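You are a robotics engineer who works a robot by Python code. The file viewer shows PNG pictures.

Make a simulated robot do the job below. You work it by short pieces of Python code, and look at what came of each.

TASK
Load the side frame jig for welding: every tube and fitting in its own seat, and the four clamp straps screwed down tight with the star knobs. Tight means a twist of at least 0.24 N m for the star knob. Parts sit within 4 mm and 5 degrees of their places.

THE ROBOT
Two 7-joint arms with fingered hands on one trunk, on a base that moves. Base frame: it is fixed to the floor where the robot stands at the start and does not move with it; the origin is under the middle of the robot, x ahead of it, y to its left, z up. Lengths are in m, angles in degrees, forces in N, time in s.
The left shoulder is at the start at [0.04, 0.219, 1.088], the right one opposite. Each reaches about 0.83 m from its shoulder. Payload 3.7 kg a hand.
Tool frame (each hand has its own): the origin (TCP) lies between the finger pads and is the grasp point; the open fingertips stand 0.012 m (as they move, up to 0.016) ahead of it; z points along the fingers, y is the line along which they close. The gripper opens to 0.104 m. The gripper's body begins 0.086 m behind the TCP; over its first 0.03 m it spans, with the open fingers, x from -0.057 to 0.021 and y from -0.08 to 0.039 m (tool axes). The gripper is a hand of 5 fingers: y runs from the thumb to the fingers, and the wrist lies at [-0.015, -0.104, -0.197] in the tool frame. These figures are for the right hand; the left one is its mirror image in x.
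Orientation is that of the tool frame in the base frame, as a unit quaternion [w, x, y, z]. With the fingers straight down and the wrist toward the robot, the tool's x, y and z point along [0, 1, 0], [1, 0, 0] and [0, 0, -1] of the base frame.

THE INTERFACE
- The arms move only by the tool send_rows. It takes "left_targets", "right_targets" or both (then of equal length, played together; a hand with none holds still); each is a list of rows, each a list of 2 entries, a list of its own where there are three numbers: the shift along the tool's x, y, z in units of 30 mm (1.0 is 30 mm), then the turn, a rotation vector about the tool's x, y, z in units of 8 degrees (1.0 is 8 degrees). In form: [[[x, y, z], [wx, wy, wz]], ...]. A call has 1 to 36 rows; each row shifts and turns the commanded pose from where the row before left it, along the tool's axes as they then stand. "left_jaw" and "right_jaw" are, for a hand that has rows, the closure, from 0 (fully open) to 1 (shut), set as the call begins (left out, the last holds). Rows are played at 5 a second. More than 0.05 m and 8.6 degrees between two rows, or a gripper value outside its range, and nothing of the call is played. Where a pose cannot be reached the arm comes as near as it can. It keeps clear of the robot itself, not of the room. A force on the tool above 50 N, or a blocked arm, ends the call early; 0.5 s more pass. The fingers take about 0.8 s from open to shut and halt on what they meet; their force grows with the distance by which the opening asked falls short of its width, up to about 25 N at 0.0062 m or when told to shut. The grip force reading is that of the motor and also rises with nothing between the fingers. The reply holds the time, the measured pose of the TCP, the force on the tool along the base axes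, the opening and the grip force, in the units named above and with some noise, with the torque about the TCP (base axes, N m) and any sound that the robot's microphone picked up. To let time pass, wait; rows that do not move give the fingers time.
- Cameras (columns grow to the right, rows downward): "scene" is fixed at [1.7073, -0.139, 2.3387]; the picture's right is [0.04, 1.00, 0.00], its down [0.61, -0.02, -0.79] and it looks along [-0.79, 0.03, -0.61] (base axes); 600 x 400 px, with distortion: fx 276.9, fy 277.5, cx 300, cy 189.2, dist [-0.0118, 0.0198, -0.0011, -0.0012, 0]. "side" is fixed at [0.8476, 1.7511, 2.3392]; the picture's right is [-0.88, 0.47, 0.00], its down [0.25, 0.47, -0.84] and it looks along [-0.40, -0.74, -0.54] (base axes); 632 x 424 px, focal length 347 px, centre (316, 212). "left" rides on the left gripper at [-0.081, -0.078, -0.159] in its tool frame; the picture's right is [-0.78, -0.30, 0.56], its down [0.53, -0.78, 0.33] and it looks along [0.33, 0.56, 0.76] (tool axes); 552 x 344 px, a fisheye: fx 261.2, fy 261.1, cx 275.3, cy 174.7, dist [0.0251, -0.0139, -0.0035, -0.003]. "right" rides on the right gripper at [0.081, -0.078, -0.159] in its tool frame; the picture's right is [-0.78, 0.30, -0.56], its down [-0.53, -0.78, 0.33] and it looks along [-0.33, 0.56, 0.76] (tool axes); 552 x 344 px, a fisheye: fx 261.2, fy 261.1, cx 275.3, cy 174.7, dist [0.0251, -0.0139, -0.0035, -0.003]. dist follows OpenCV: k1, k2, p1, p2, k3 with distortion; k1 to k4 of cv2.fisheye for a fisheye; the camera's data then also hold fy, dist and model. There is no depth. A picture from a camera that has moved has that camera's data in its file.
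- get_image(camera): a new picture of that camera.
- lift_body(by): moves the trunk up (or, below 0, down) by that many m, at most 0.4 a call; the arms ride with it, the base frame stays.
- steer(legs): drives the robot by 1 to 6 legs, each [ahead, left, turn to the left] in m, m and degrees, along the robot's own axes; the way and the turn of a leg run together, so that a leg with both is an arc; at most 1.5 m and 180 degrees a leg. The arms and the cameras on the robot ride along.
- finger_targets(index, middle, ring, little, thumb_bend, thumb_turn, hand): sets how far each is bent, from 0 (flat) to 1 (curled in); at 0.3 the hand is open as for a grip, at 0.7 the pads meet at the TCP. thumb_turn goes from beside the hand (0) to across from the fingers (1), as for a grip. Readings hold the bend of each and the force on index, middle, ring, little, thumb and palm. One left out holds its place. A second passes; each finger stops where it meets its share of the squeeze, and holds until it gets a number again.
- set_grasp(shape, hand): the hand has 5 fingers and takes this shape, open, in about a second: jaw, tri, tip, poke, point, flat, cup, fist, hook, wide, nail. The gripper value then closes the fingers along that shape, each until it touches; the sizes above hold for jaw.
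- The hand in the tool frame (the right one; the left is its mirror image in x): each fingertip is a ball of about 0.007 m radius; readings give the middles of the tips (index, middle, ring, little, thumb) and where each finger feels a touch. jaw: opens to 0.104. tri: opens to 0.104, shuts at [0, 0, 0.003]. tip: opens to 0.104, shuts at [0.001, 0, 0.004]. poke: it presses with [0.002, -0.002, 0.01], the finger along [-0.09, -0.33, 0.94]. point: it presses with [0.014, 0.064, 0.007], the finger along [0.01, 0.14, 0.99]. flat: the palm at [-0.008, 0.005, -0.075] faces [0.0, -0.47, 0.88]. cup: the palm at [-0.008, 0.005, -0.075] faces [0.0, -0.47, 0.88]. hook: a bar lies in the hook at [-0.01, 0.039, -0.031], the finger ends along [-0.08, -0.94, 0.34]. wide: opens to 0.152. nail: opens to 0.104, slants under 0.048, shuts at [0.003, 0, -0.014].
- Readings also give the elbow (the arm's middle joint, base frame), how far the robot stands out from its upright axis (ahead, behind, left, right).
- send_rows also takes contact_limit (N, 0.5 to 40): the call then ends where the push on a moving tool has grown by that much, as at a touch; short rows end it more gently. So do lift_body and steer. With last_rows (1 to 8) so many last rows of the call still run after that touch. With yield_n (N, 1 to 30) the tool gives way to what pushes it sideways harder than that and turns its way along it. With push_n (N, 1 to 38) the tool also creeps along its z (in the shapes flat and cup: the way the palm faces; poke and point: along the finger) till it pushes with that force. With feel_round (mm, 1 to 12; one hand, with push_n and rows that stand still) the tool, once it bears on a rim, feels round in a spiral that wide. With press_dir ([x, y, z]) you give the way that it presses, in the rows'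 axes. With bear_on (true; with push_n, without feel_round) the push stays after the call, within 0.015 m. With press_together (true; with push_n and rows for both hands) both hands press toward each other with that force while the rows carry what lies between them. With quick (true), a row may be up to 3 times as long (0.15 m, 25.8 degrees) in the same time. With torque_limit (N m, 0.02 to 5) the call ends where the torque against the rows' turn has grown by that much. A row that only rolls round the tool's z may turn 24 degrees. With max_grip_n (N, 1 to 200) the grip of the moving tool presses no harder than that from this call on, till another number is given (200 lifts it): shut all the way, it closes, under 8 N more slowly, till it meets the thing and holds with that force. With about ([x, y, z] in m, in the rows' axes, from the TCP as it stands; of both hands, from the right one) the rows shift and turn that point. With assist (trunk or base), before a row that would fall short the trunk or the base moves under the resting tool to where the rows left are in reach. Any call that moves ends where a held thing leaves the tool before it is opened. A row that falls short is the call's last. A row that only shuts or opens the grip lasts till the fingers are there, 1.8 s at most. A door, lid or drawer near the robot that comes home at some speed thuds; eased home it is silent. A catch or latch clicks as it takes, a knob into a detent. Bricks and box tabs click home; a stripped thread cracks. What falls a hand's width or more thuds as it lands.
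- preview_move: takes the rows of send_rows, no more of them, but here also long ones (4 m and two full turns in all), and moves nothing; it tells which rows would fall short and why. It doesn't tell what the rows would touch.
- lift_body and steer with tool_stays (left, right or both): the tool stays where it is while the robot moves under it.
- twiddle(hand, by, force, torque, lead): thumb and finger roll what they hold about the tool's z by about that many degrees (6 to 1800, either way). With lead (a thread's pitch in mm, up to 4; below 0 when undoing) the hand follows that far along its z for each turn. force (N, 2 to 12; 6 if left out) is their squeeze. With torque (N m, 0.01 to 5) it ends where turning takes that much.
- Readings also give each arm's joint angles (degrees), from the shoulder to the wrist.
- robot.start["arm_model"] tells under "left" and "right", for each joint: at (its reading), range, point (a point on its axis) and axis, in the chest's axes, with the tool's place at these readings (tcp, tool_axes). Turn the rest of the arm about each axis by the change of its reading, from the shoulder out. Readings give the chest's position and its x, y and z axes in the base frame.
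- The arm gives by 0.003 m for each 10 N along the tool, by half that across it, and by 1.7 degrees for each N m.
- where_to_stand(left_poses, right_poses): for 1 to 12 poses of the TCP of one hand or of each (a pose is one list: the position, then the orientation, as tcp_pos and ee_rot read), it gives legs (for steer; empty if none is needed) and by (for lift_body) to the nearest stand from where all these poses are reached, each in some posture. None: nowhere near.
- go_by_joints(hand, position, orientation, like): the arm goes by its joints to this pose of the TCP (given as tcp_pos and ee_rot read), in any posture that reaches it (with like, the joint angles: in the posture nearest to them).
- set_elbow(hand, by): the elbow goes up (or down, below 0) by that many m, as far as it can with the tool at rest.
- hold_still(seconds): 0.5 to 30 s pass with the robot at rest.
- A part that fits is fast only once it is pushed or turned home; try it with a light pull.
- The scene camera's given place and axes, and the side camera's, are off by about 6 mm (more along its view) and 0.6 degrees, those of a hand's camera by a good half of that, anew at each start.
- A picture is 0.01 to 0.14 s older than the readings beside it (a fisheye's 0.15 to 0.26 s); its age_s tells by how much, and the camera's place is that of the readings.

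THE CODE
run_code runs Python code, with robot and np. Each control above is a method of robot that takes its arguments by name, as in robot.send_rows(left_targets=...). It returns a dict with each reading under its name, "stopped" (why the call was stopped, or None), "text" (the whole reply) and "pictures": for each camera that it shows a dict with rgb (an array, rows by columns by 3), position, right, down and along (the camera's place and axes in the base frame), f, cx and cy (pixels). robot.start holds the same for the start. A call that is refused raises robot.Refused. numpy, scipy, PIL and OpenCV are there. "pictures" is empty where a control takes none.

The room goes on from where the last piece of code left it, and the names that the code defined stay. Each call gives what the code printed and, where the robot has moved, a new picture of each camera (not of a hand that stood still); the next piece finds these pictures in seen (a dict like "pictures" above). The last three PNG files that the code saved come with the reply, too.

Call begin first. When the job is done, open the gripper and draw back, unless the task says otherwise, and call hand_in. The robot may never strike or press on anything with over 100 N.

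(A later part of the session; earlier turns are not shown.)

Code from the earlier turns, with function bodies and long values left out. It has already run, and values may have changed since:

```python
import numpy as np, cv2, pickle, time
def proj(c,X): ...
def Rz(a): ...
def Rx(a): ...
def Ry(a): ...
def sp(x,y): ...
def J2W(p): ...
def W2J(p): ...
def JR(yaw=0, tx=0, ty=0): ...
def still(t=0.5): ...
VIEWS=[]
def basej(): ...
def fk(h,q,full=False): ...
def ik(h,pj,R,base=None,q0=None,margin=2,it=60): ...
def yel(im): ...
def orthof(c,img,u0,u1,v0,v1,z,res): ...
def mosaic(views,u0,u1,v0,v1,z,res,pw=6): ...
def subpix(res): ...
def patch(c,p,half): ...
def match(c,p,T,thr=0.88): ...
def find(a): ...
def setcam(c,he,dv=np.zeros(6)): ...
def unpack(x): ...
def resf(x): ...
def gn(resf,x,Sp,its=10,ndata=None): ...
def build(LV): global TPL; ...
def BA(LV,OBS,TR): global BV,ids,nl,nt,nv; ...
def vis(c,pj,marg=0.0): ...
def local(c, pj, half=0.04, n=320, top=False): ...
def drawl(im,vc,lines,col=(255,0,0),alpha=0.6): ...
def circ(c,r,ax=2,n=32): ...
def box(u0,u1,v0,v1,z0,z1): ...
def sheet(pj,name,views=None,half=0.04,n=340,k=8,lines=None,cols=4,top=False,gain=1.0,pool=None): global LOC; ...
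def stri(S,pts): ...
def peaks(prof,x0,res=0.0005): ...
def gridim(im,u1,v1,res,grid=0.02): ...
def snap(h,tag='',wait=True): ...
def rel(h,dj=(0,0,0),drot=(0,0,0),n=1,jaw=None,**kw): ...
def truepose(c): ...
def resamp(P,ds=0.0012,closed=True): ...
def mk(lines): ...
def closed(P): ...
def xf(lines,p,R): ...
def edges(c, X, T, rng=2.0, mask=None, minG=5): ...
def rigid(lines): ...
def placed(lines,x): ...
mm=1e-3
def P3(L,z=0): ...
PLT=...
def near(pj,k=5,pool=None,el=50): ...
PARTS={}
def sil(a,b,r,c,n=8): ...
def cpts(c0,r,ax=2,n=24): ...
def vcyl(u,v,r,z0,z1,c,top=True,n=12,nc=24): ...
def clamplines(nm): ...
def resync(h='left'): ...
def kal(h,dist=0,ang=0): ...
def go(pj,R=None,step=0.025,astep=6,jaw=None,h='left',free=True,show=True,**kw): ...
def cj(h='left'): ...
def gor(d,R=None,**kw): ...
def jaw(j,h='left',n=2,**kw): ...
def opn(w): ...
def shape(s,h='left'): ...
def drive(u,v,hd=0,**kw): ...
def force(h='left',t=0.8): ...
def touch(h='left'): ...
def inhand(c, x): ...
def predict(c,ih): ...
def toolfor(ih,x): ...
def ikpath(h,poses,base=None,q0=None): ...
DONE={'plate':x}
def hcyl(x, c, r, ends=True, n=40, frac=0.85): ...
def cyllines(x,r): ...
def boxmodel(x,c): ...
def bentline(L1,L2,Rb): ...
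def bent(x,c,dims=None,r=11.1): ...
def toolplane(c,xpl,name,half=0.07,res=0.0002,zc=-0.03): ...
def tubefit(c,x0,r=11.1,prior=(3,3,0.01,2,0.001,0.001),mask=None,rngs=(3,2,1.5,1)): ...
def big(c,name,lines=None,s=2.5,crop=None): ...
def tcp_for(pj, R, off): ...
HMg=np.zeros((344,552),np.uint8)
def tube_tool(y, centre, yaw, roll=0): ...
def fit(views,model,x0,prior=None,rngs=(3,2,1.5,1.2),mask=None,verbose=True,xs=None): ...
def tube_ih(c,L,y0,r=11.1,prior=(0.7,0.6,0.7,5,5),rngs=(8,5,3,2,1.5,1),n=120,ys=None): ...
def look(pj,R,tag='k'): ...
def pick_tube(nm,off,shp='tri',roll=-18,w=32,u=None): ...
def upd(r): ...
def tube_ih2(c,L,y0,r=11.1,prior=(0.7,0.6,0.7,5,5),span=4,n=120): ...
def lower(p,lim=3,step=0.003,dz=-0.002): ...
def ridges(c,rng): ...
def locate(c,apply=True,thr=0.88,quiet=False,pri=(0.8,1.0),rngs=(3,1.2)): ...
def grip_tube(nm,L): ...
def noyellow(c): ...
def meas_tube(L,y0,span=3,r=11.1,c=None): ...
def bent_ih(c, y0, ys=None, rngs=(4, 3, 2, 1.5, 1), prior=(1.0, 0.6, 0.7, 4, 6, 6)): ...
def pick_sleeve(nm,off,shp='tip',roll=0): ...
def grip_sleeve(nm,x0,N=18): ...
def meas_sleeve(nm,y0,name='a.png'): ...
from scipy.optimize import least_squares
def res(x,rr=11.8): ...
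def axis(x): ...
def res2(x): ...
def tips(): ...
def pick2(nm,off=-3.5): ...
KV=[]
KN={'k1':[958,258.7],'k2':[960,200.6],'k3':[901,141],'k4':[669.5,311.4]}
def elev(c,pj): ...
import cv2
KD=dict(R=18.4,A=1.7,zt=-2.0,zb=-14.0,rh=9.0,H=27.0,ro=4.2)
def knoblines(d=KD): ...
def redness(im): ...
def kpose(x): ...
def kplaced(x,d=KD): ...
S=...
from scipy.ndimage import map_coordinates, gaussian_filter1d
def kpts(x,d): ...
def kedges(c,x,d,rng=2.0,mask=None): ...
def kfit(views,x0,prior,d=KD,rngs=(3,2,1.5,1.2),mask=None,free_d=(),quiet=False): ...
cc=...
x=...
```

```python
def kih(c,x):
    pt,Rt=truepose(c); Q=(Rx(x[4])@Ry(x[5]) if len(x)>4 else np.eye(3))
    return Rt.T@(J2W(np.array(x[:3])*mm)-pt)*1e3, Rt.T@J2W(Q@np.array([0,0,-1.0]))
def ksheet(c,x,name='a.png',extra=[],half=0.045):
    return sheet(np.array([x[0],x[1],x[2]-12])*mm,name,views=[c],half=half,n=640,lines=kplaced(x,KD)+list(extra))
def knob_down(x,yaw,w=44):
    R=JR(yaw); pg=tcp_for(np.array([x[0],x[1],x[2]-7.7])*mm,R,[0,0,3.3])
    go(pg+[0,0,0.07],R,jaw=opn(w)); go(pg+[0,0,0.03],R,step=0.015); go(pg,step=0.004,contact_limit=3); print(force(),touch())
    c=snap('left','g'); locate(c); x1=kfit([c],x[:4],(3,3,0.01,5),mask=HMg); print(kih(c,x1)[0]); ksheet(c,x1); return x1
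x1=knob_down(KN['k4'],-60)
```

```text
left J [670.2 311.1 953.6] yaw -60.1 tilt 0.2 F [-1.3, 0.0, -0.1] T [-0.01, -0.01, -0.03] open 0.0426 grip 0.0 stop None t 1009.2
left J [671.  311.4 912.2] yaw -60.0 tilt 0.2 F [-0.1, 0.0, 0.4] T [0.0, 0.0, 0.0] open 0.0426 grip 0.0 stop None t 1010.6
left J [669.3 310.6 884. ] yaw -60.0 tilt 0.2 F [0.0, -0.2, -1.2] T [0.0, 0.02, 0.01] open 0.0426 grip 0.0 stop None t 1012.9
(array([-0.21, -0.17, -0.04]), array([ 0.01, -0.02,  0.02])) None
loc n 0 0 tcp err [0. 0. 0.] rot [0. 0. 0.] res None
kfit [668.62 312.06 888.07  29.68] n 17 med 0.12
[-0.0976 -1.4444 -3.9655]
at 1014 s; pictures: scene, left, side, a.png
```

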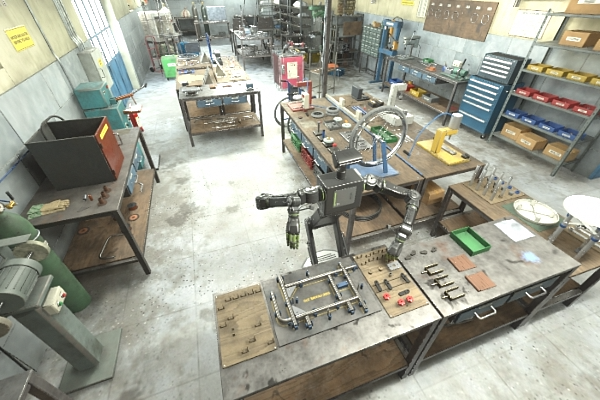

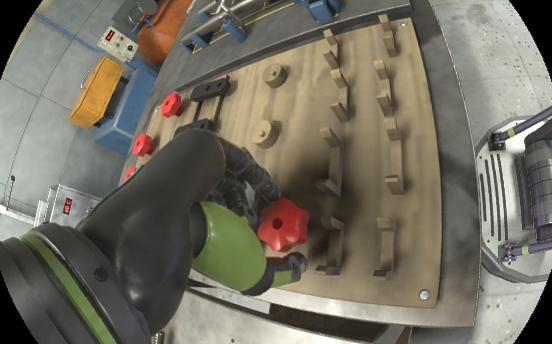

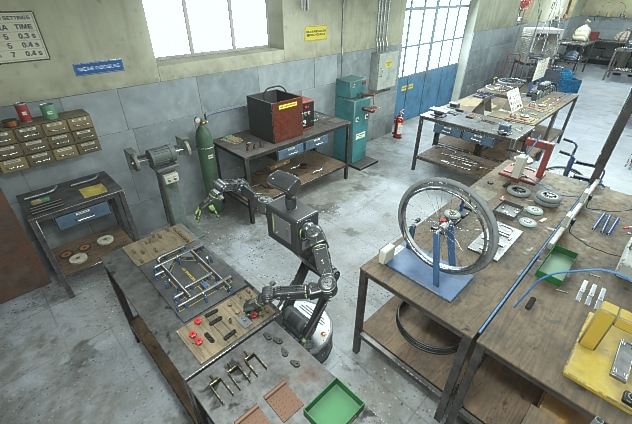

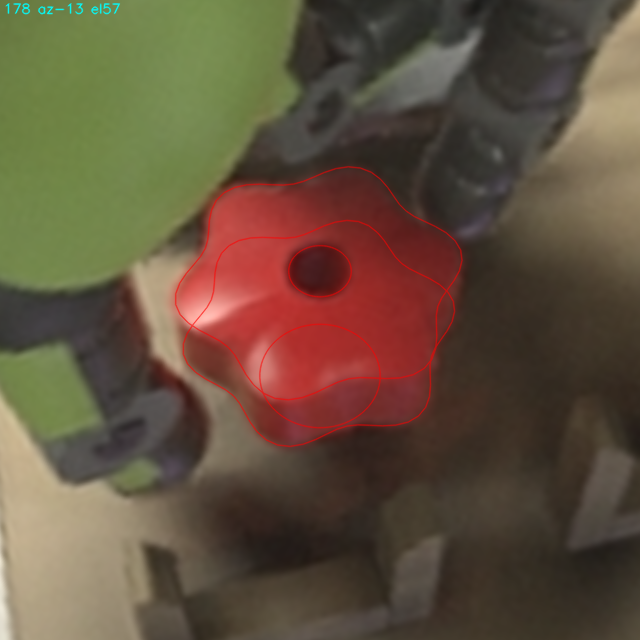

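```python
x1=kfit([VIEWS[-1]],x1,(3,3,0.01,5)); d=kih(VIEWS[-1],x1)[0]; print(d)
gor(W2J(JR(-60)@np.array([d[0],d[1],0]))*mm,step=0.002,contact_limit=3)
jaw(opn(38)); jaw(1.0,max_grip_n=8,n=3); still(1.0); print(tips()[[0,4]],touch(),force())
def kmeas(x0,name='a.png',prior=(2,2,0.7,6,4,4),extra=[]):
    c=snap('left','g'); locate(c); x=kfit([c],x0,prior); a,b=kih(c,x); print('top in hand',np.round(a,1),'axis',np.round(np.degrees(b[:2]),1))
    Q=Rx(x[4])@Ry(x[5]); print('hub bottom',np.round(x[:3]+Q@[0,0,-27],1)); ksheet(c,x,name,extra); return x
t=touch()
if abs(t[0][0])<0.004 and abs(t[4][0])<0.004:
    x2=kmeas([*x1[:4],0,0],'b.png',(2,2,0.01,5,0.01,0.01))
    gor([0,0,0.03],step=0.004); print(force(),touch())
    x3=kmeas(x2+[0,0,30,0,0,0])
```

```text
kfit [668.65 312.27 888.07  30.26] n 96 med 0.21
[ 0.035  -1.6213 -3.965 ]
left J [667.8 313.7 882.5] yaw -60.0 tilt 0.2 F [-0.2, -0.1, -0.5] T [-0.01, -0.04, -0.02] open 0.0426 grip 0.1 stop None t 1014.7
open 0.0378 grip 0.1 ff [0.0, 0.0, 0.1, 0.0, 0.0, 0.0] F [-0.2, 1.0, 0.0] tips [[0.3, 26.1, 4.2], [9.7, -3.9, -47.4], [25.9, -7.7, -54.9], [36.6, -8.7, -61.4], [-0.5, -26.5, 2.9]]
open 0.0302 grip 7.7 ff [7.2, 0.0, 0.0, 0.0, 7.1, 0.1] F [0.9, -0.3, -0.4] tips [[-1.1, 21.1, 3.9], [9.5, -3.9, -55.2], [24.9, -7.3, -62.9], [35.8, -7.3, -67.9], [0.1, -22.3, 3.1]]
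[[ -1.1  21.1   3.9]
 [  0.1 -22.3   3.1]] [[-0.0011, 0.0171, 0.0044], None, None, None, [0.0002, -0.0166, 0.0027]] (array([-0.02, -0.23,  0.2 ]), array([-0.02, -0.02,  0.  ]))
loc n 0 0 tcp err [0. 0. 0.] rot [0. 0. 0.] res None
kfit [669.39 313.04 888.07  30.4    0.     0.  ] n 87 med 0.15
top in hand [ 1.3  1.3 -5.7] axis [0.1 0.2]
hub bottom [669.4 313.  861.1]
left J [668.5 312.2 913.9] yaw -60.0 tilt 0.2 F [0.0, 0.8, -0.6] T [0.02, 0.01, 0.0] open 0.0299 grip 8.3 stop None t 1021.9
(array([-0.18,  0.02, -0.31]), array([-0.02, -0.  ,  0.  ])) [[-0.0012, 0.0166, 0.0041], None, None, None, [-0.0005, -0.0173, 0.0029]]
loc n 0 0 tcp err [0. 0. 0.] rot [0. 0. 0.] res None
kfit [668.21 313.4  917.74  31.82   0.61   2.01] n 85 med 0.13
top in hand [ 0.7 -1.3 -4. ] axis [-1.4 -1.4]
hub bottom [667.3 313.7 890.8]
at 1023 s; pictures: scene, left, side, b.png, a.png
```

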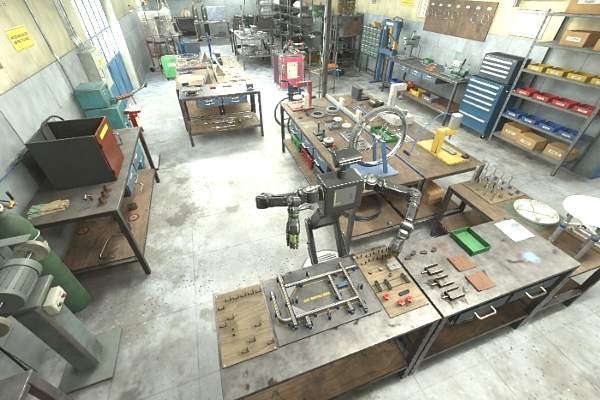

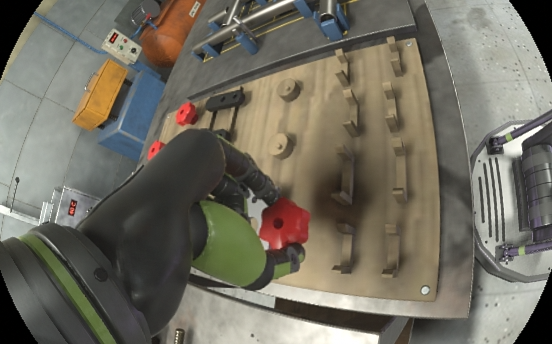

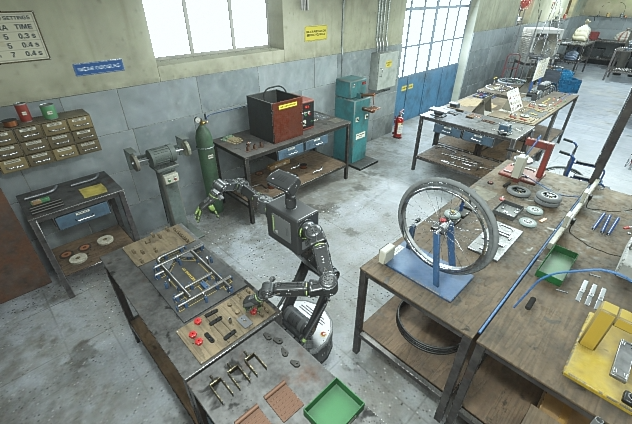

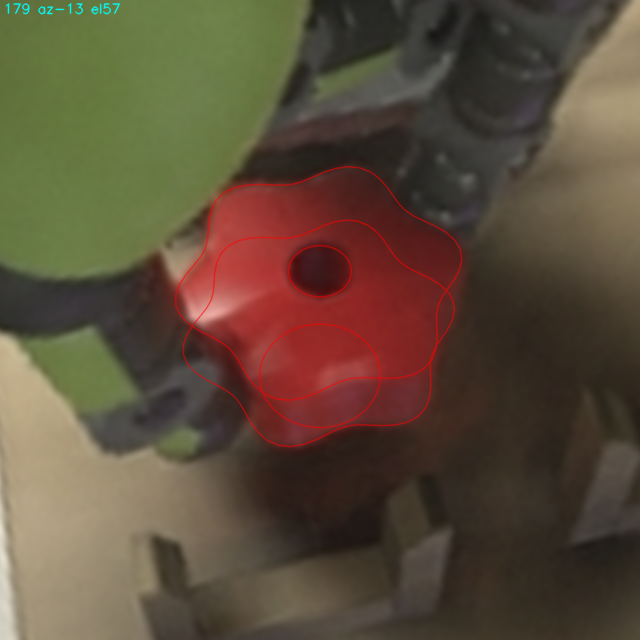

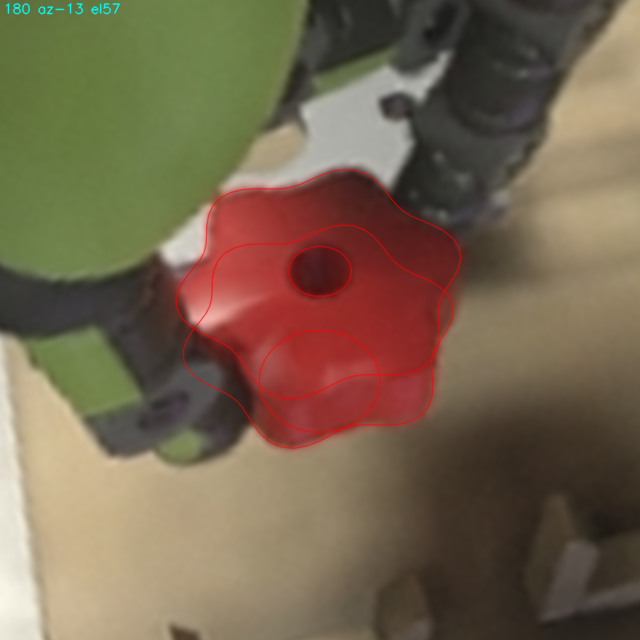

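```python
gor([0,0,0.04]); go([0.762,0.185,0.95]); go([0.762,0.185,0.895],step=0.012)
go([0.762,0.185,0.880],step=0.002,contact_limit=2,free=False); print(force(),touch())
jaw(opn(36)); jaw(opn(45)); print(touch())
gor([0,0,0.03],step=0.005,contact_limit=3); gor([0,0,0.04])
c=snap('left','k'); locate(c); x=kfit([c],[762,185,888.2,31],(3,3,0.01,8)); KN['k4']=x; ksheet(c,x)
```

```text
left J [669.  313.1 953.5] yaw -60.0 tilt 0.3 F [-0.3, -0.3, -0.8] T [0.02, 0.0, -0.02] open 0.0307 grip 8.2 stop None t 1024.2
left J [762.8 185.1 950.9] yaw -60.0 tilt 0.1 F [0.7, 0.2, -0.8] T [0.0, -0.01, -0.01] open 0.0308 grip 7.7 stop None t 1026.4
left J [761.5 184.7 893.9] yaw -60.0 tilt 0.2 F [0.3, -0.2, -0.8] T [-0.01, -0.02, 0.03] open 0.0308 grip 8.4 stop None t 1028.1
STOPPED: stopped in row 10 (left hand): the force on the tool changed by as much as was asked; the commanded pose now lies on the row's line, as far along as the tool got
left J [762.9 185.  881.5] yaw -60.0 tilt 0.1 F [0.5, 0.8, 0.4] T [-0.01, -0.01, 0.03] open 0.0312 grip 8.4 stop stopped in row 10 (left hand): the force on the tool changed by as much as was asked; the commanded pose now lies on the row's line, as far along as the tool got t 1030.7
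(array([0.45, 0.39, 0.52]), array([-0.  , -0.01, -0.04])) [[-0.001, 0.0169, 0.0028], None, None, None, [0.0, -0.0164, 0.0021]]
open 0.035 grip 0.1 ff [0.2, 0.0, 0.0, 0.0, 0.0, 0.0] F [-0.2, 0.2, 0.5] tips [[0.2, 24.6, 4.6], [7.3, -2.1, -59.1], [24.9, -4.1, -64.5], [36.8, -5.7, -69.1], [-1.3, -24.9, 2.7]]
open 0.0448 grip 0.0 ff [0.0, 0.0, 0.1, 0.0, 0.1, 0.0] F [-0.3, 0.4, 0.1] tips [[0.2, 29.2, 3.6], [9.1, -3.9, -48.0], [24.4, -6.9, -55.1], [35.2, -7.7, -62.0], [-0.3, -30.6, 3.4]]
None
left J [762.5 185.  913.4] yaw -60.0 tilt 0.2 F [-0.1, -0.3, 0.6] T [0.01, -0.02, 0.0] open 0.0448 grip 0.0 stop None t 1035.5
left J [761.6 185.9 951.5] yaw -60.0 tilt 0.1 F [-0.3, 0.1, 0.8] T [0.01, -0.01, 0.03] open 0.0448 grip 0.0 stop None t 1036.3
loc n 35 0 tcp err [-0.52 -0.51 -0.07] rot [-0.01  0.02 -0.01] res 0.09
kfit [761.41 183.62 888.2   30.22] n 98 med 0.14
at 1037 s; pictures: scene, left, side, a.png
```

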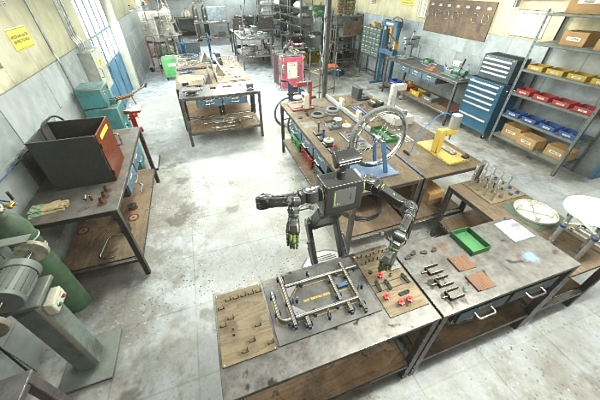

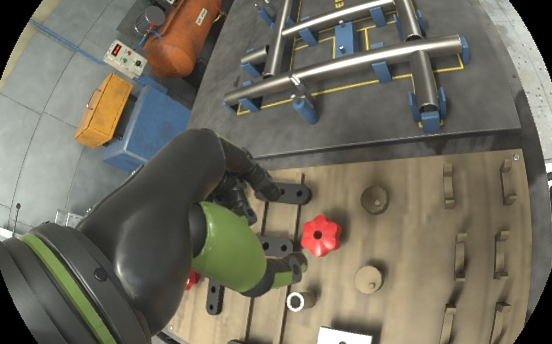

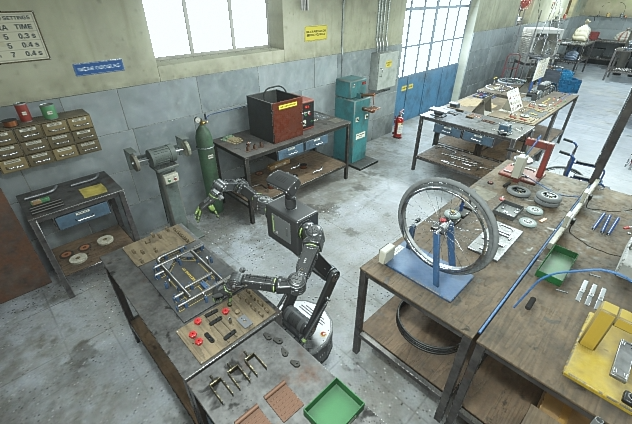

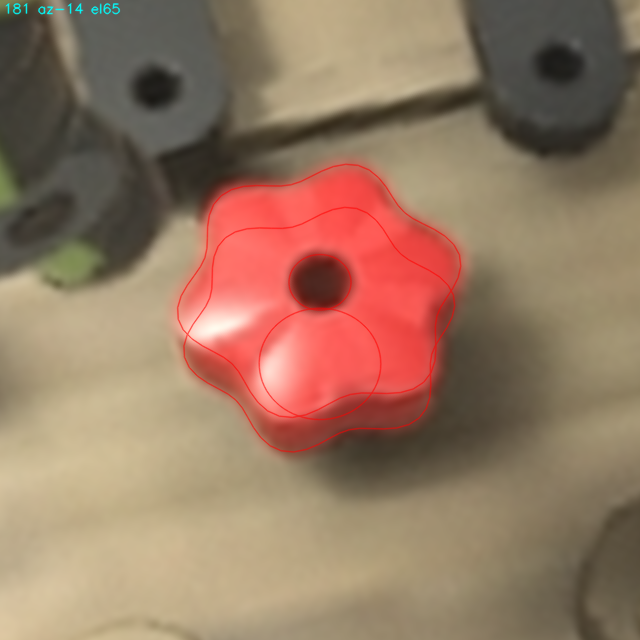

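```python
go([0.745,0.25,0.97],JR(-30))
shape('tri')
go([0.7265,0.309,0.955],JR(0),jaw=opn(59))
c=snap('left','k'); locate(c)
x=fit([c],rigid(PLT),PARTS['plate'],prior=(3,3,0.01,3),mask=HMg); print(x)
pg=tcp_for(np.array([PARTS['plate'][0],PARTS['plate'][1],876.3])*mm,JR(-0.5),[0,0,3.3])
go(pg+[0,0,0.025],JR(-0.5),step=0.012); go(pg,step=0.004,contact_limit=3); print(force(),touch())
c=snap('left','g'); locate(c)
x=fit([c],rigid(PLT),PARTS['plate'],prior=(3,3,0.01,3)); print(x, inhand(c,x[:4])[0]*1e3)
sheet(np.array(x[:3])*mm,'a.png',views=[c],half=0.06,n=640,lines=placed(PLT,x))
```

```text
left J [743.6 250.8 969.4] yaw -30.1 tilt 0.2 F [0.5, -0.7, -0.2] T [-0.02, -0.03, -0.01] open 0.0448 grip 0.0 stop None t 1038.6
left J [726.6 308.5 953.2] yaw 0.1 tilt 0.3 F [-0.2, 0.9, 0.0] T [0.02, 0.01, 0.01] open 0.0589 grip 0.0 stop None t 1041.6
loc n 0 0 tcp err [0. 0. 0.] rot [0. 0. 0.] res None
fit [726.58 310.46 879.3   -0.5 ] n 240 med 0.14
[726.5755 310.4643 879.3001  -0.4984]
left J [727.1 307.2 904.6] yaw -0.4 tilt 0.3 F [0.8, -1.3, 0.2] T [0.01, -0.01, 0.0] open 0.0589 grip 0.1 stop None t 1043.8
left J [726.8 308.3 880.1] yaw -0.4 tilt 0.3 F [1.1, 0.6, -0.3] T [-0.02, 0.01, -0.01] open 0.0589 grip 0.1 stop None t 1046.0
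(array([-0.  , -0.25, -0.1 ]), array([ 0.01,  0.04, -0.02])) None
loc n 0 0 tcp err [0. 0. 0.] rot [0. 0. 0.] res None
fit [726.1  311.42 879.3   -0.25] n 197 med 0.21
[726.1007 311.4157 879.3     -0.2492] [ 2.9879 -0.7652  0.7896]
at 1047 s; pictures: scene, left, side, a.png
```

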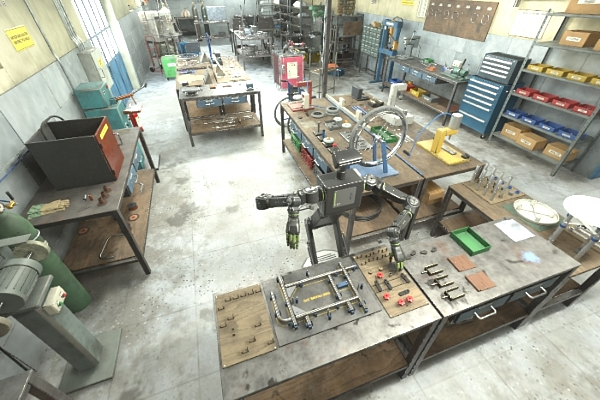

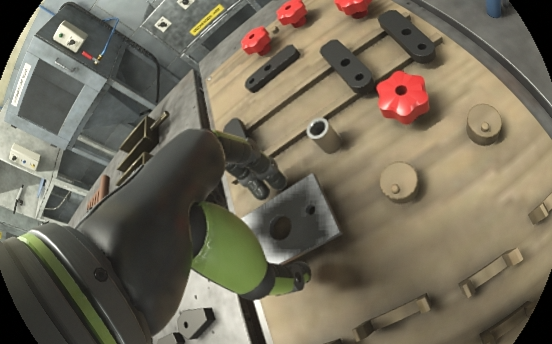

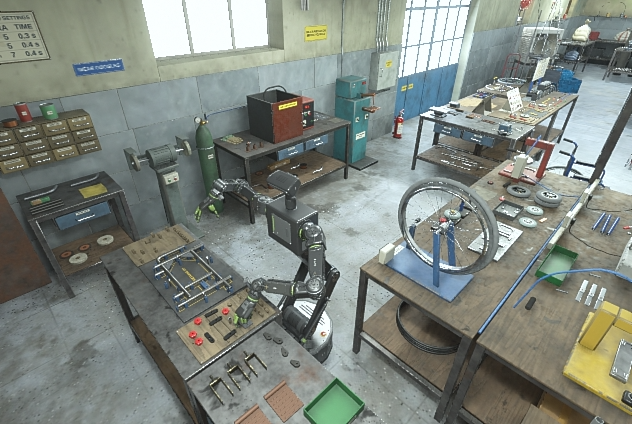

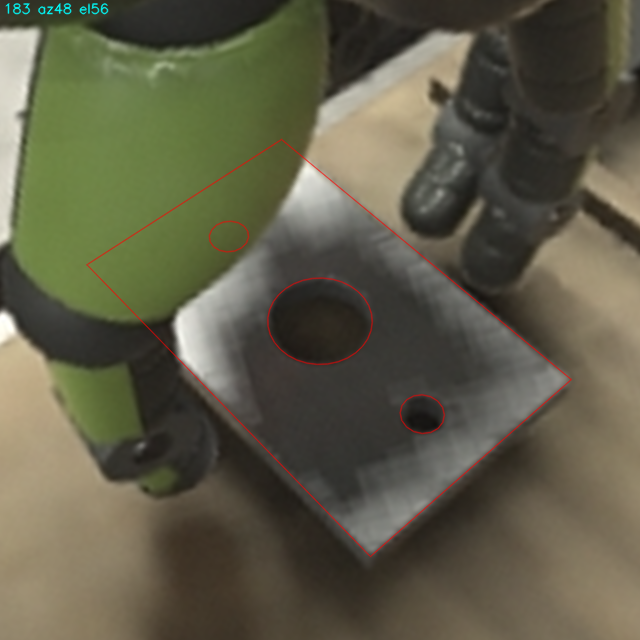

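```python
gor([-0.0005,0.0025,0],step=0.002,contact_limit=3)
jaw(opn(54)); jaw(1.0,max_grip_n=12,n=3); still(0.8); print(tips()[[0,1,4]],touch(),force())
c=snap('left','g'); x=fit([c],rigid(PLT),x,prior=(3,3,0.01,3)); ih=inhand(c,x[:4]); print(ih[0]*1e3)
t=touch()
if all(t[i] is not None and abs(t[i][2]-0.003)<0.003 for i in (0,1,4)):
    gor([0,0,0.02],step=0.003); print(force(),touch())
    c=snap('left','g'); xp=predict(c,ih); print(xp)
    x=fit([c],rigid(PLT),xp,prior=(2,2,0.5,3,2,2)[:len(xp)]); ih=inhand(c,x); print(ih[0]*1e3)
    sheet(np.array(x[:3])*mm,'a.png',views=[c],half=0.06,n=640,lines=placed(PLT,x))
```

```text
left J [725.8 310.8 881.4] yaw -0.4 tilt 0.3 F [0.0, 0.7, 0.8] T [0.0, 0.01, -0.02] open 0.0589 grip 0.1 stop None t 1047.9
open 0.0537 grip 0.1 ff [0.1, 0.0, 0.1, 0.0, 0.1, 0.1] F [0.7, -0.3, 0.2] tips [[-8.2, 33.9, 4.1], [8.9, 33.8, 3.9], [24.4, -6.9, -55.1], [36.0, -8.0, -60.9], [-0.4, -35.0, 3.2]]
open 0.0437 grip 12.3 ff [5.7, 5.9, 0.0, 0.1, 11.1, 0.0] F [0.8, 0.9, 1.1] tips [[-9.1, 29.0, 4.0], [7.8, 28.4, 4.3], [25.8, -6.3, -63.6], [36.4, -6.4, -68.9], [0.3, -30.9, 2.7]]
[[ -9.1  29.    4. ]
 [  9.4  29.3   4.5]
 [  0.3 -30.9   2.7]] [[-0.0087, 0.0244, 0.0036], [0.0086, 0.0242, 0.0042], None, None, [0.0004, -0.0268, 0.003]] (array([ 0.21, -0.32,  0.08]), array([ 0.  , -0.02,  0.02]))
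fit [726.57 311.72 879.3   -0.14] n 207 med 0.18
[1.2451 0.668  1.8939]
left J [725.1 312.4 899.6] yaw -0.4 tilt 0.3 F [-0.7, 0.1, -1.7] T [0.0, 0.0, -0.02] open 0.0433 grip 12.1 stop None t 1054.9
(array([ 0.12,  0.29, -1.71]), array([-0.02,  0.02,  0.  ])) [[-0.0097, 0.0239, 0.0034], [0.009, 0.024, 0.0044], None, None, [0.0005, -0.0268, 0.0025]]
[725.7504 313.8458 897.3998  -0.1445   0.       0.    ]
fit [726.49 311.77 897.54   0.56   1.01   0.12] n 197 med 0.17
[-0.8275  1.4186  1.7609]
at 1056 s; pictures: scene, left, side, a.png
```

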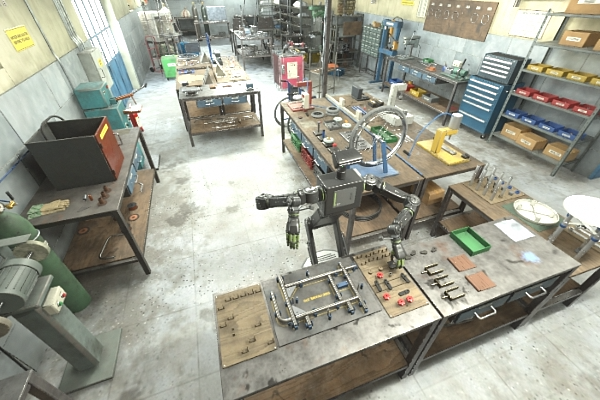

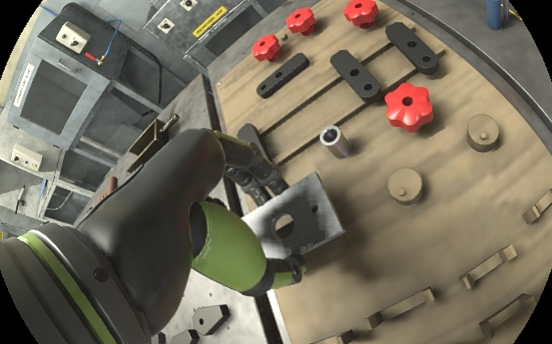

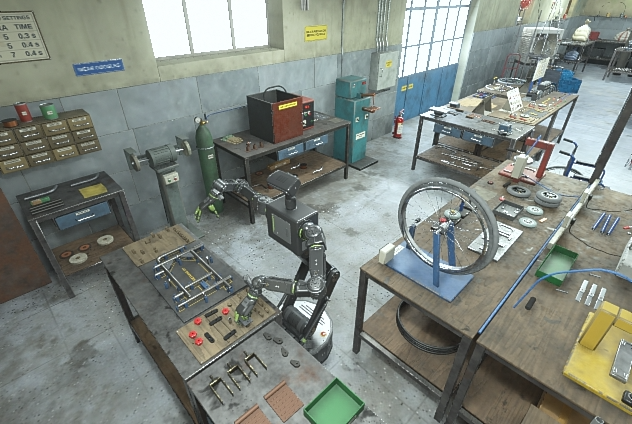

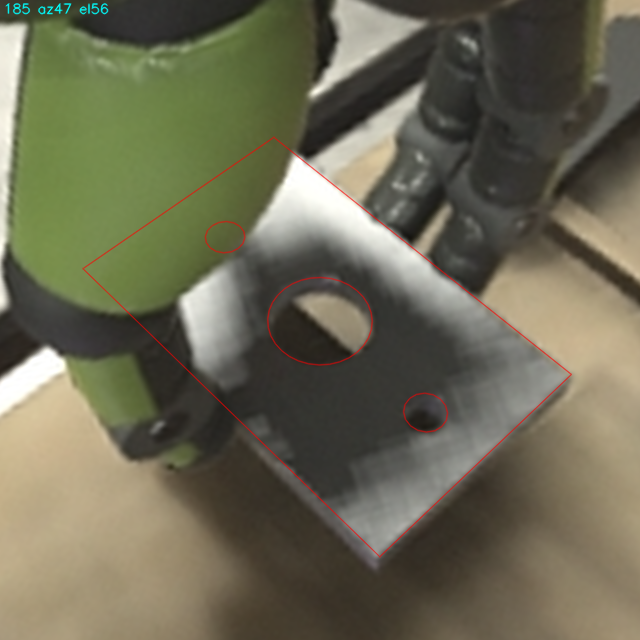

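```python
gor([0,0,0.08],step=0.012)
go([0.70,0.22,0.98],JR(0))
drive(0.222,-0.22,0); print(cj(),touch())
tgt=np.array([743.5,-66.25,893.0,0,0,0])
p,R=toolfor(ih,tgt); print(p)
go(p+[0,0,0.08],R); go(p+[0,0,0.02],R,step=0.01)
c=snap('left','g'); locate(c); xp=predict(c,ih)
x=fit([c],rigid(PLT),xp,prior=(3,3,3,3,3,3)); print(inhand(c,x)[0]*1e3)
x=fit([c],rigid(PLT),xp,prior=(2,2,0.5,3,1.5,1.5)); ih=inhand(c,x); print(ih[0]*1e3,touch())
pins=[circ(np.array([0.7435,v,0.896]),0.003) for v in (-0.0393,-0.0932)]
sheet(np.array(x[:3])*mm,'a.png',views=[c],half=0.06,n=640,lines=placed(PLT,x)+pins)
```

```text
left J [725.7 313.3 980.6] yaw -0.4 tilt 0.3 F [0.3, -0.6, -2.1] T [-0.03, 0.02, 0.01] open 0.0432 grip 11.8 stop None t 1058.6
left J [701.6 220.8 980.2] yaw 0.1 tilt 0.4 F [-1.1, -0.4, -2.4] T [0.03, -0.02, 0.01] open 0.0432 grip 12.3 stop None t 1060.8
base [ 0.2224 -0.2252  0.6703] None
[ 0.7124 -0.1356  0.9798] [[-0.0091, 0.024, 0.005], [0.0082, 0.0236, 0.0039], None, None, [0.0015, -0.0265, 0.0029]]
[ 0.7421 -0.0654  0.8947]
left J [742.2 -64.5 973.4] yaw -1.0 tilt 1.1 F [-0.2, 0.5, -1.6] T [0.01, 0.0, 0.02] open 0.0438 grip 11.5 stop None t 1066.1
left J [743.2 -66.9 915.1] yaw -1.0 tilt 1.1 F [-0.5, 1.2, -2.7] T [0.02, 0.01, 0.0] open 0.043 grip 11.8 stop None t 1068.0
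loc n 60 5 tcp err [-0.56  0.35  0.17] rot [0.01 0.01 0.02] res 0.04
fit [741.19 -68.11 916.39   0.12   0.54   2.43] n 190 med 0.28
[-1.539  -1.4067 -0.7887]
fit [742.24 -66.88 913.91   0.3    0.69   0.6 ] n 181 med 0.22
[-0.242  -0.3835  1.6686] [[-0.008, 0.0246, 0.0036], [0.0089, 0.0242, 0.0043], None, None, [0.0003, -0.0266, 0.0033]]
at 1069 s; pictures: scene, right, left, side, a.png
```

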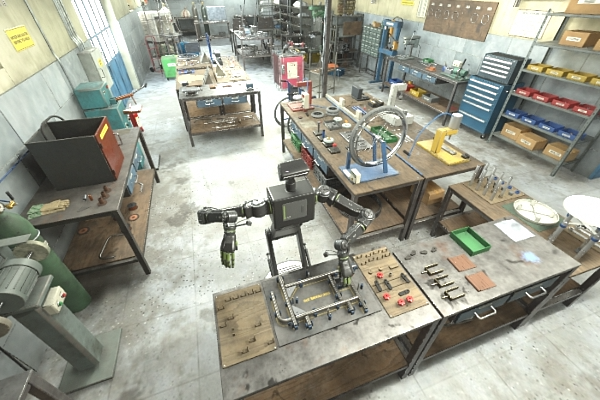

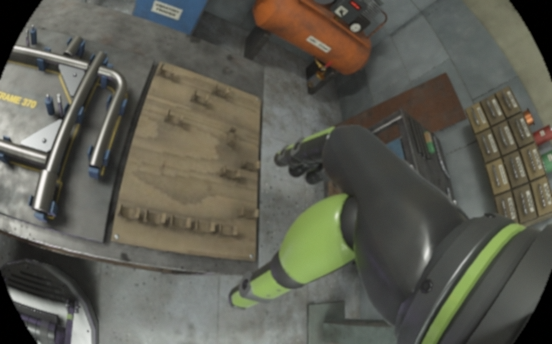

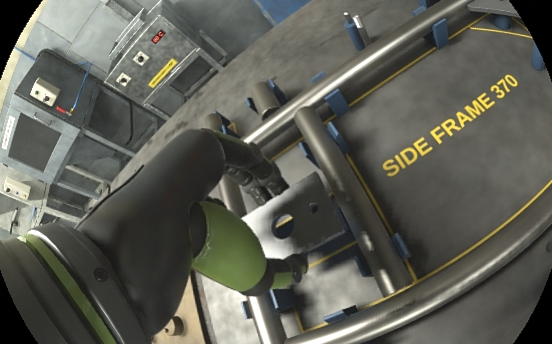

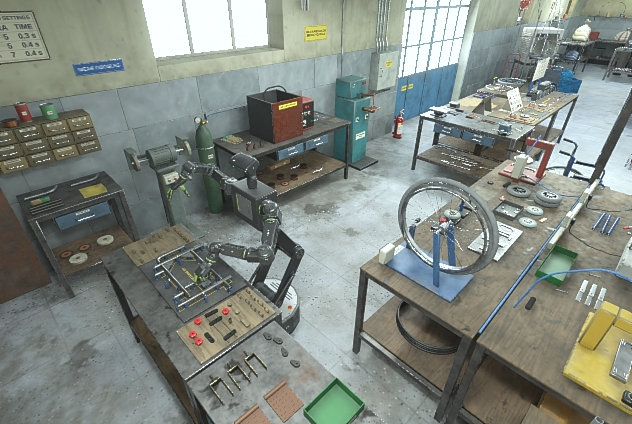

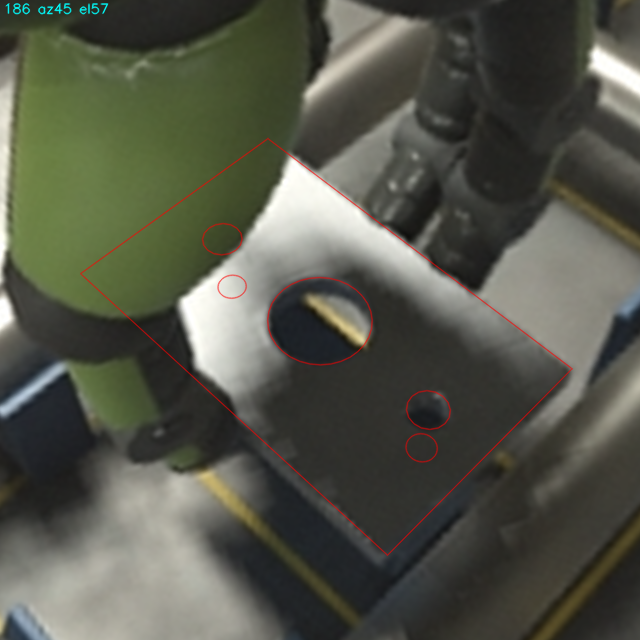

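```python
def plate_meas(ih):
    c=snap('left','g'); locate(c); xp=predict(c,ih)
    x=fit([c],rigid(PLT),xp,prior=(2,2,0.3,3,1.0,1.0)); ih2=inhand(c,x); print(ih2[0]*1e3,touch())
    sheet(np.array(x[:3])*mm,'a.png',views=[c],half=0.06,n=640,lines=placed(PLT,x)+pins); return x,ih2
ih=(np.array([-1.0,-1.0,0.3])*mm,)+tuple(ih[1:])
p,R=toolfor(ih,tgt); p=p+[0.0003,0,0]; print(p)
go(p+[0,0,0.012],R,step=0.003,contact_limit=3,free=False)
x,ih=plate_meas(ih)
```

```text
[ 0.7448 -0.0653  0.8933]
left J [743.8 -66.1 906.6] yaw -1.0 tilt 1.9 F [0.2, -0.1, -1.1] T [0.03, -0.02, -0.02] open 0.043 grip 12.1 stop None t 1070.0
loc n 49 5 tcp err [-0.16  0.07  0.63] rot [ 0.01 -0.    0.02] res 0.02
fit [743.65 -67.53 906.87   0.89   0.69   0.93] n 196 med 0.36
[-1.6003  0.0462  0.3116] [[-0.0079, 0.0235, 0.0044], [0.0086, 0.0243, 0.0039], None, None, [0.0004, -0.0266, 0.0034]]
at 1071 s; pictures: scene, left, side, a.png
```

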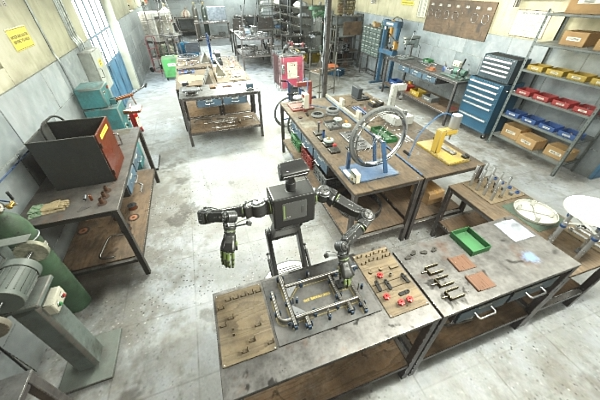

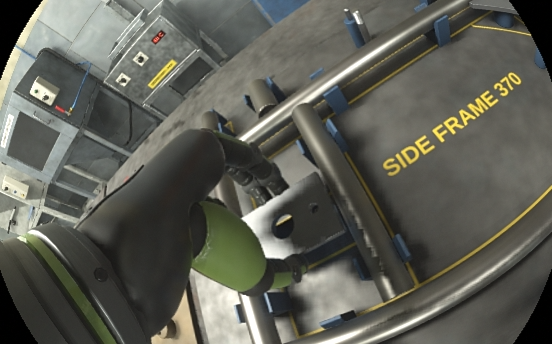

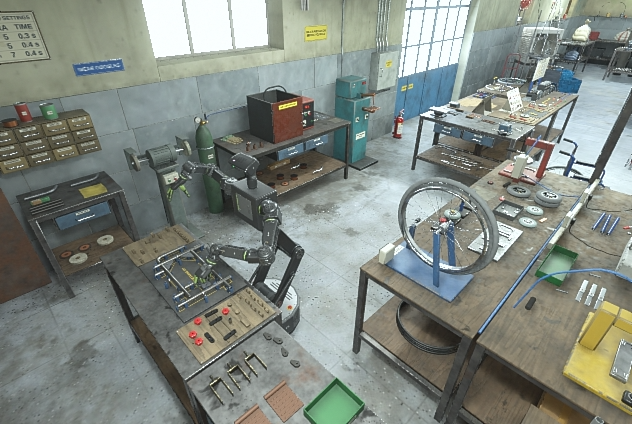

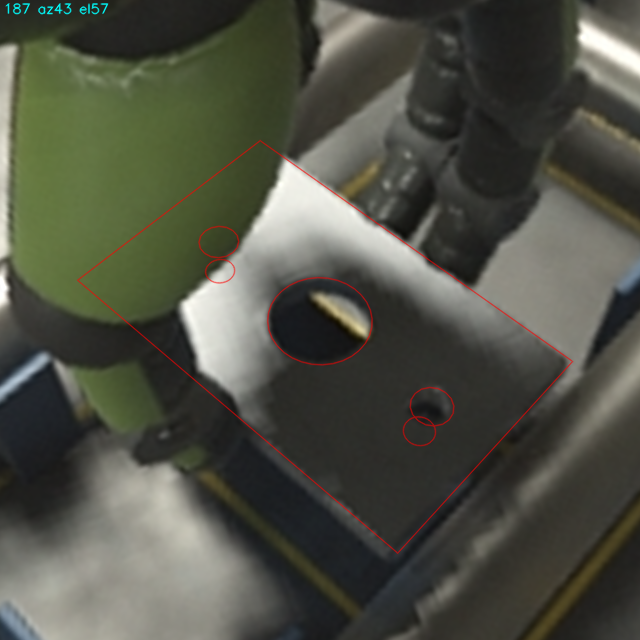

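```python
p=p+[0,0.0008,0]
lower(p,lim=3.5,step=0.002)
x,ih2=plate_meas(ih)
```

```text
left J [745.2 -65.  894.2] yaw -0.9 tilt 1.9 F [0.1, -0.8, 0.8] T [-0.02, 0.04, 0.01] open 0.0432 grip 12.4 stop None t 1072.7
(array([ 0.25, -1.16,  1.17]), array([-0.01,  0.02,  0.  ])) [[-0.009, 0.0244, 0.0042], [0.0082, 0.0238, 0.0044], None, None, [0.0005, -0.0252, 0.003]]
loc n 94 4 tcp err [-0.13 -0.44  0.8 ] rot [ 0.01 -0.02  0.01] res 0.04
fit [743.42 -66.25 894.69   1.09   1.28   1.59] n 197 med 0.3
[-1.2873 -1.2763  0.2329] [[-0.0082, 0.0245, 0.003], [0.0092, 0.0241, 0.004], None, None, [-0.0002, -0.0264, 0.0024]]
at 1074 s; pictures: scene, left, side, a.png
```

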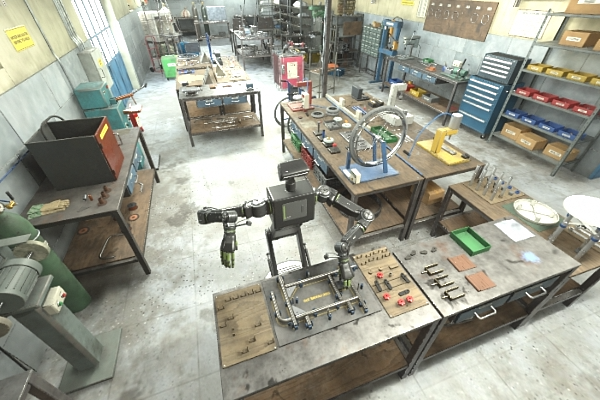

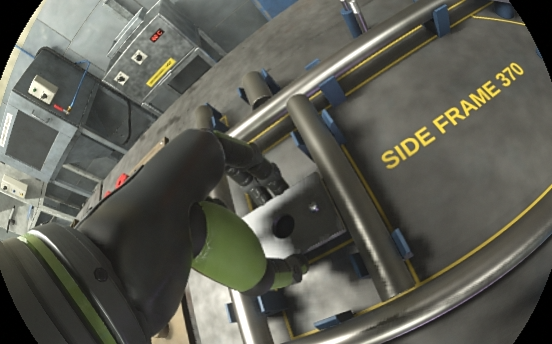

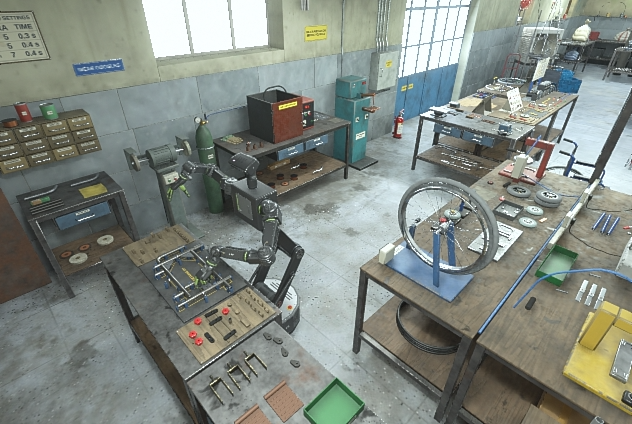

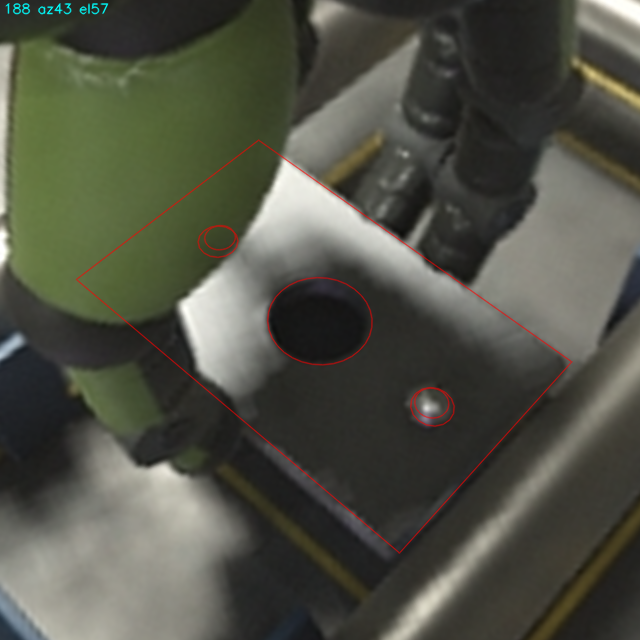

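```python
jaw(opn(52)); jaw(opn(60)); print(force(),touch())
gor([0,0,0.03],step=0.005,contact_limit=4); gor([0,0.02,0.03])
c=snap('left','v'); locate(c)
go([0.77,-0.10,0.96],JR(-70)); c2=snap('left','v'); locate(c2)
x=fit([c,c2],rigid(PLT),[743.5,-66.25,893,0,0,0],prior=(3,3,3,3,3,3),mask=HMg); DONE['plate']=x
sheet(np.array(x[:3])*mm,'a.png',views=[c,c2],half=0.055,n=560,lines=placed(PLT,x),cols=2)
pb=np.array([0.776,0.2502,0.878])
S=sheet(pb,'b.png',views=[VIEWS[i] for i in (181,183,185,156)]+near(pb,4,el=30),half=0.025,n=300,cols=4)
```

```text
open 0.0517 grip 0.0 ff [0.0, 0.0, 0.0, 0.0, 0.0, 0.0] F [-0.4, 0.1, -0.7] tips [[-8.6, 32.8, 3.8], [8.4, 33.1, 3.7], [24.7, -7.8, -58.2], [37.5, -8.5, -64.7], [-0.3, -34.1, 2.8]]
open 0.0606 grip 0.1 ff [0.0, 0.0, 0.1, 0.1, 0.1, 0.0] F [-1.8, -0.3, 0.0] tips [[-9.1, 37.3, 4.3], [8.6, 37.2, 4.2], [24.7, -7.6, -54.7], [35.9, -7.8, -62.1], [-0.4, -38.1, 2.8]]
(array([-0.01, -0.23,  0.25]), array([-0.  ,  0.02,  0.01])) None
left J [744.7 -65.7 920.4] yaw -1.0 tilt 1.9 F [-0.1, 0.4, 0.1] T [0.03, 0.02, -0.05] open 0.0604 grip 0.0 stop None t 1078.9
left J [745.2 -45.3 952.6] yaw -0.9 tilt 1.8 F [-0.8, 0.4, 1.0] T [-0.03, 0.01, -0.04] open 0.0604 grip 0.0 stop None t 1080.4
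loc n 52 5 tcp err [-0.22  1.12  0.01] rot [0.03 0.01 0.02] res 0.05
left J [ 768.4 -100.3  961.5] yaw -70.0 tilt 0.2 F [-0.2, 0.0, -0.5] T [-0.01, 0.02, -0.03] open 0.0604 grip 0.1 stop None t 1084.3
loc n 82 5 tcp err [ 0.43 -0.27 -0.14] rot [ 0.01 -0.    0.06] res 0.04
fit [743.74 -65.23 893.16  -0.47  -0.55   0.03] n 549 med 0.16
at 1085 s; pictures: scene, left, side, a.png, b.png
```

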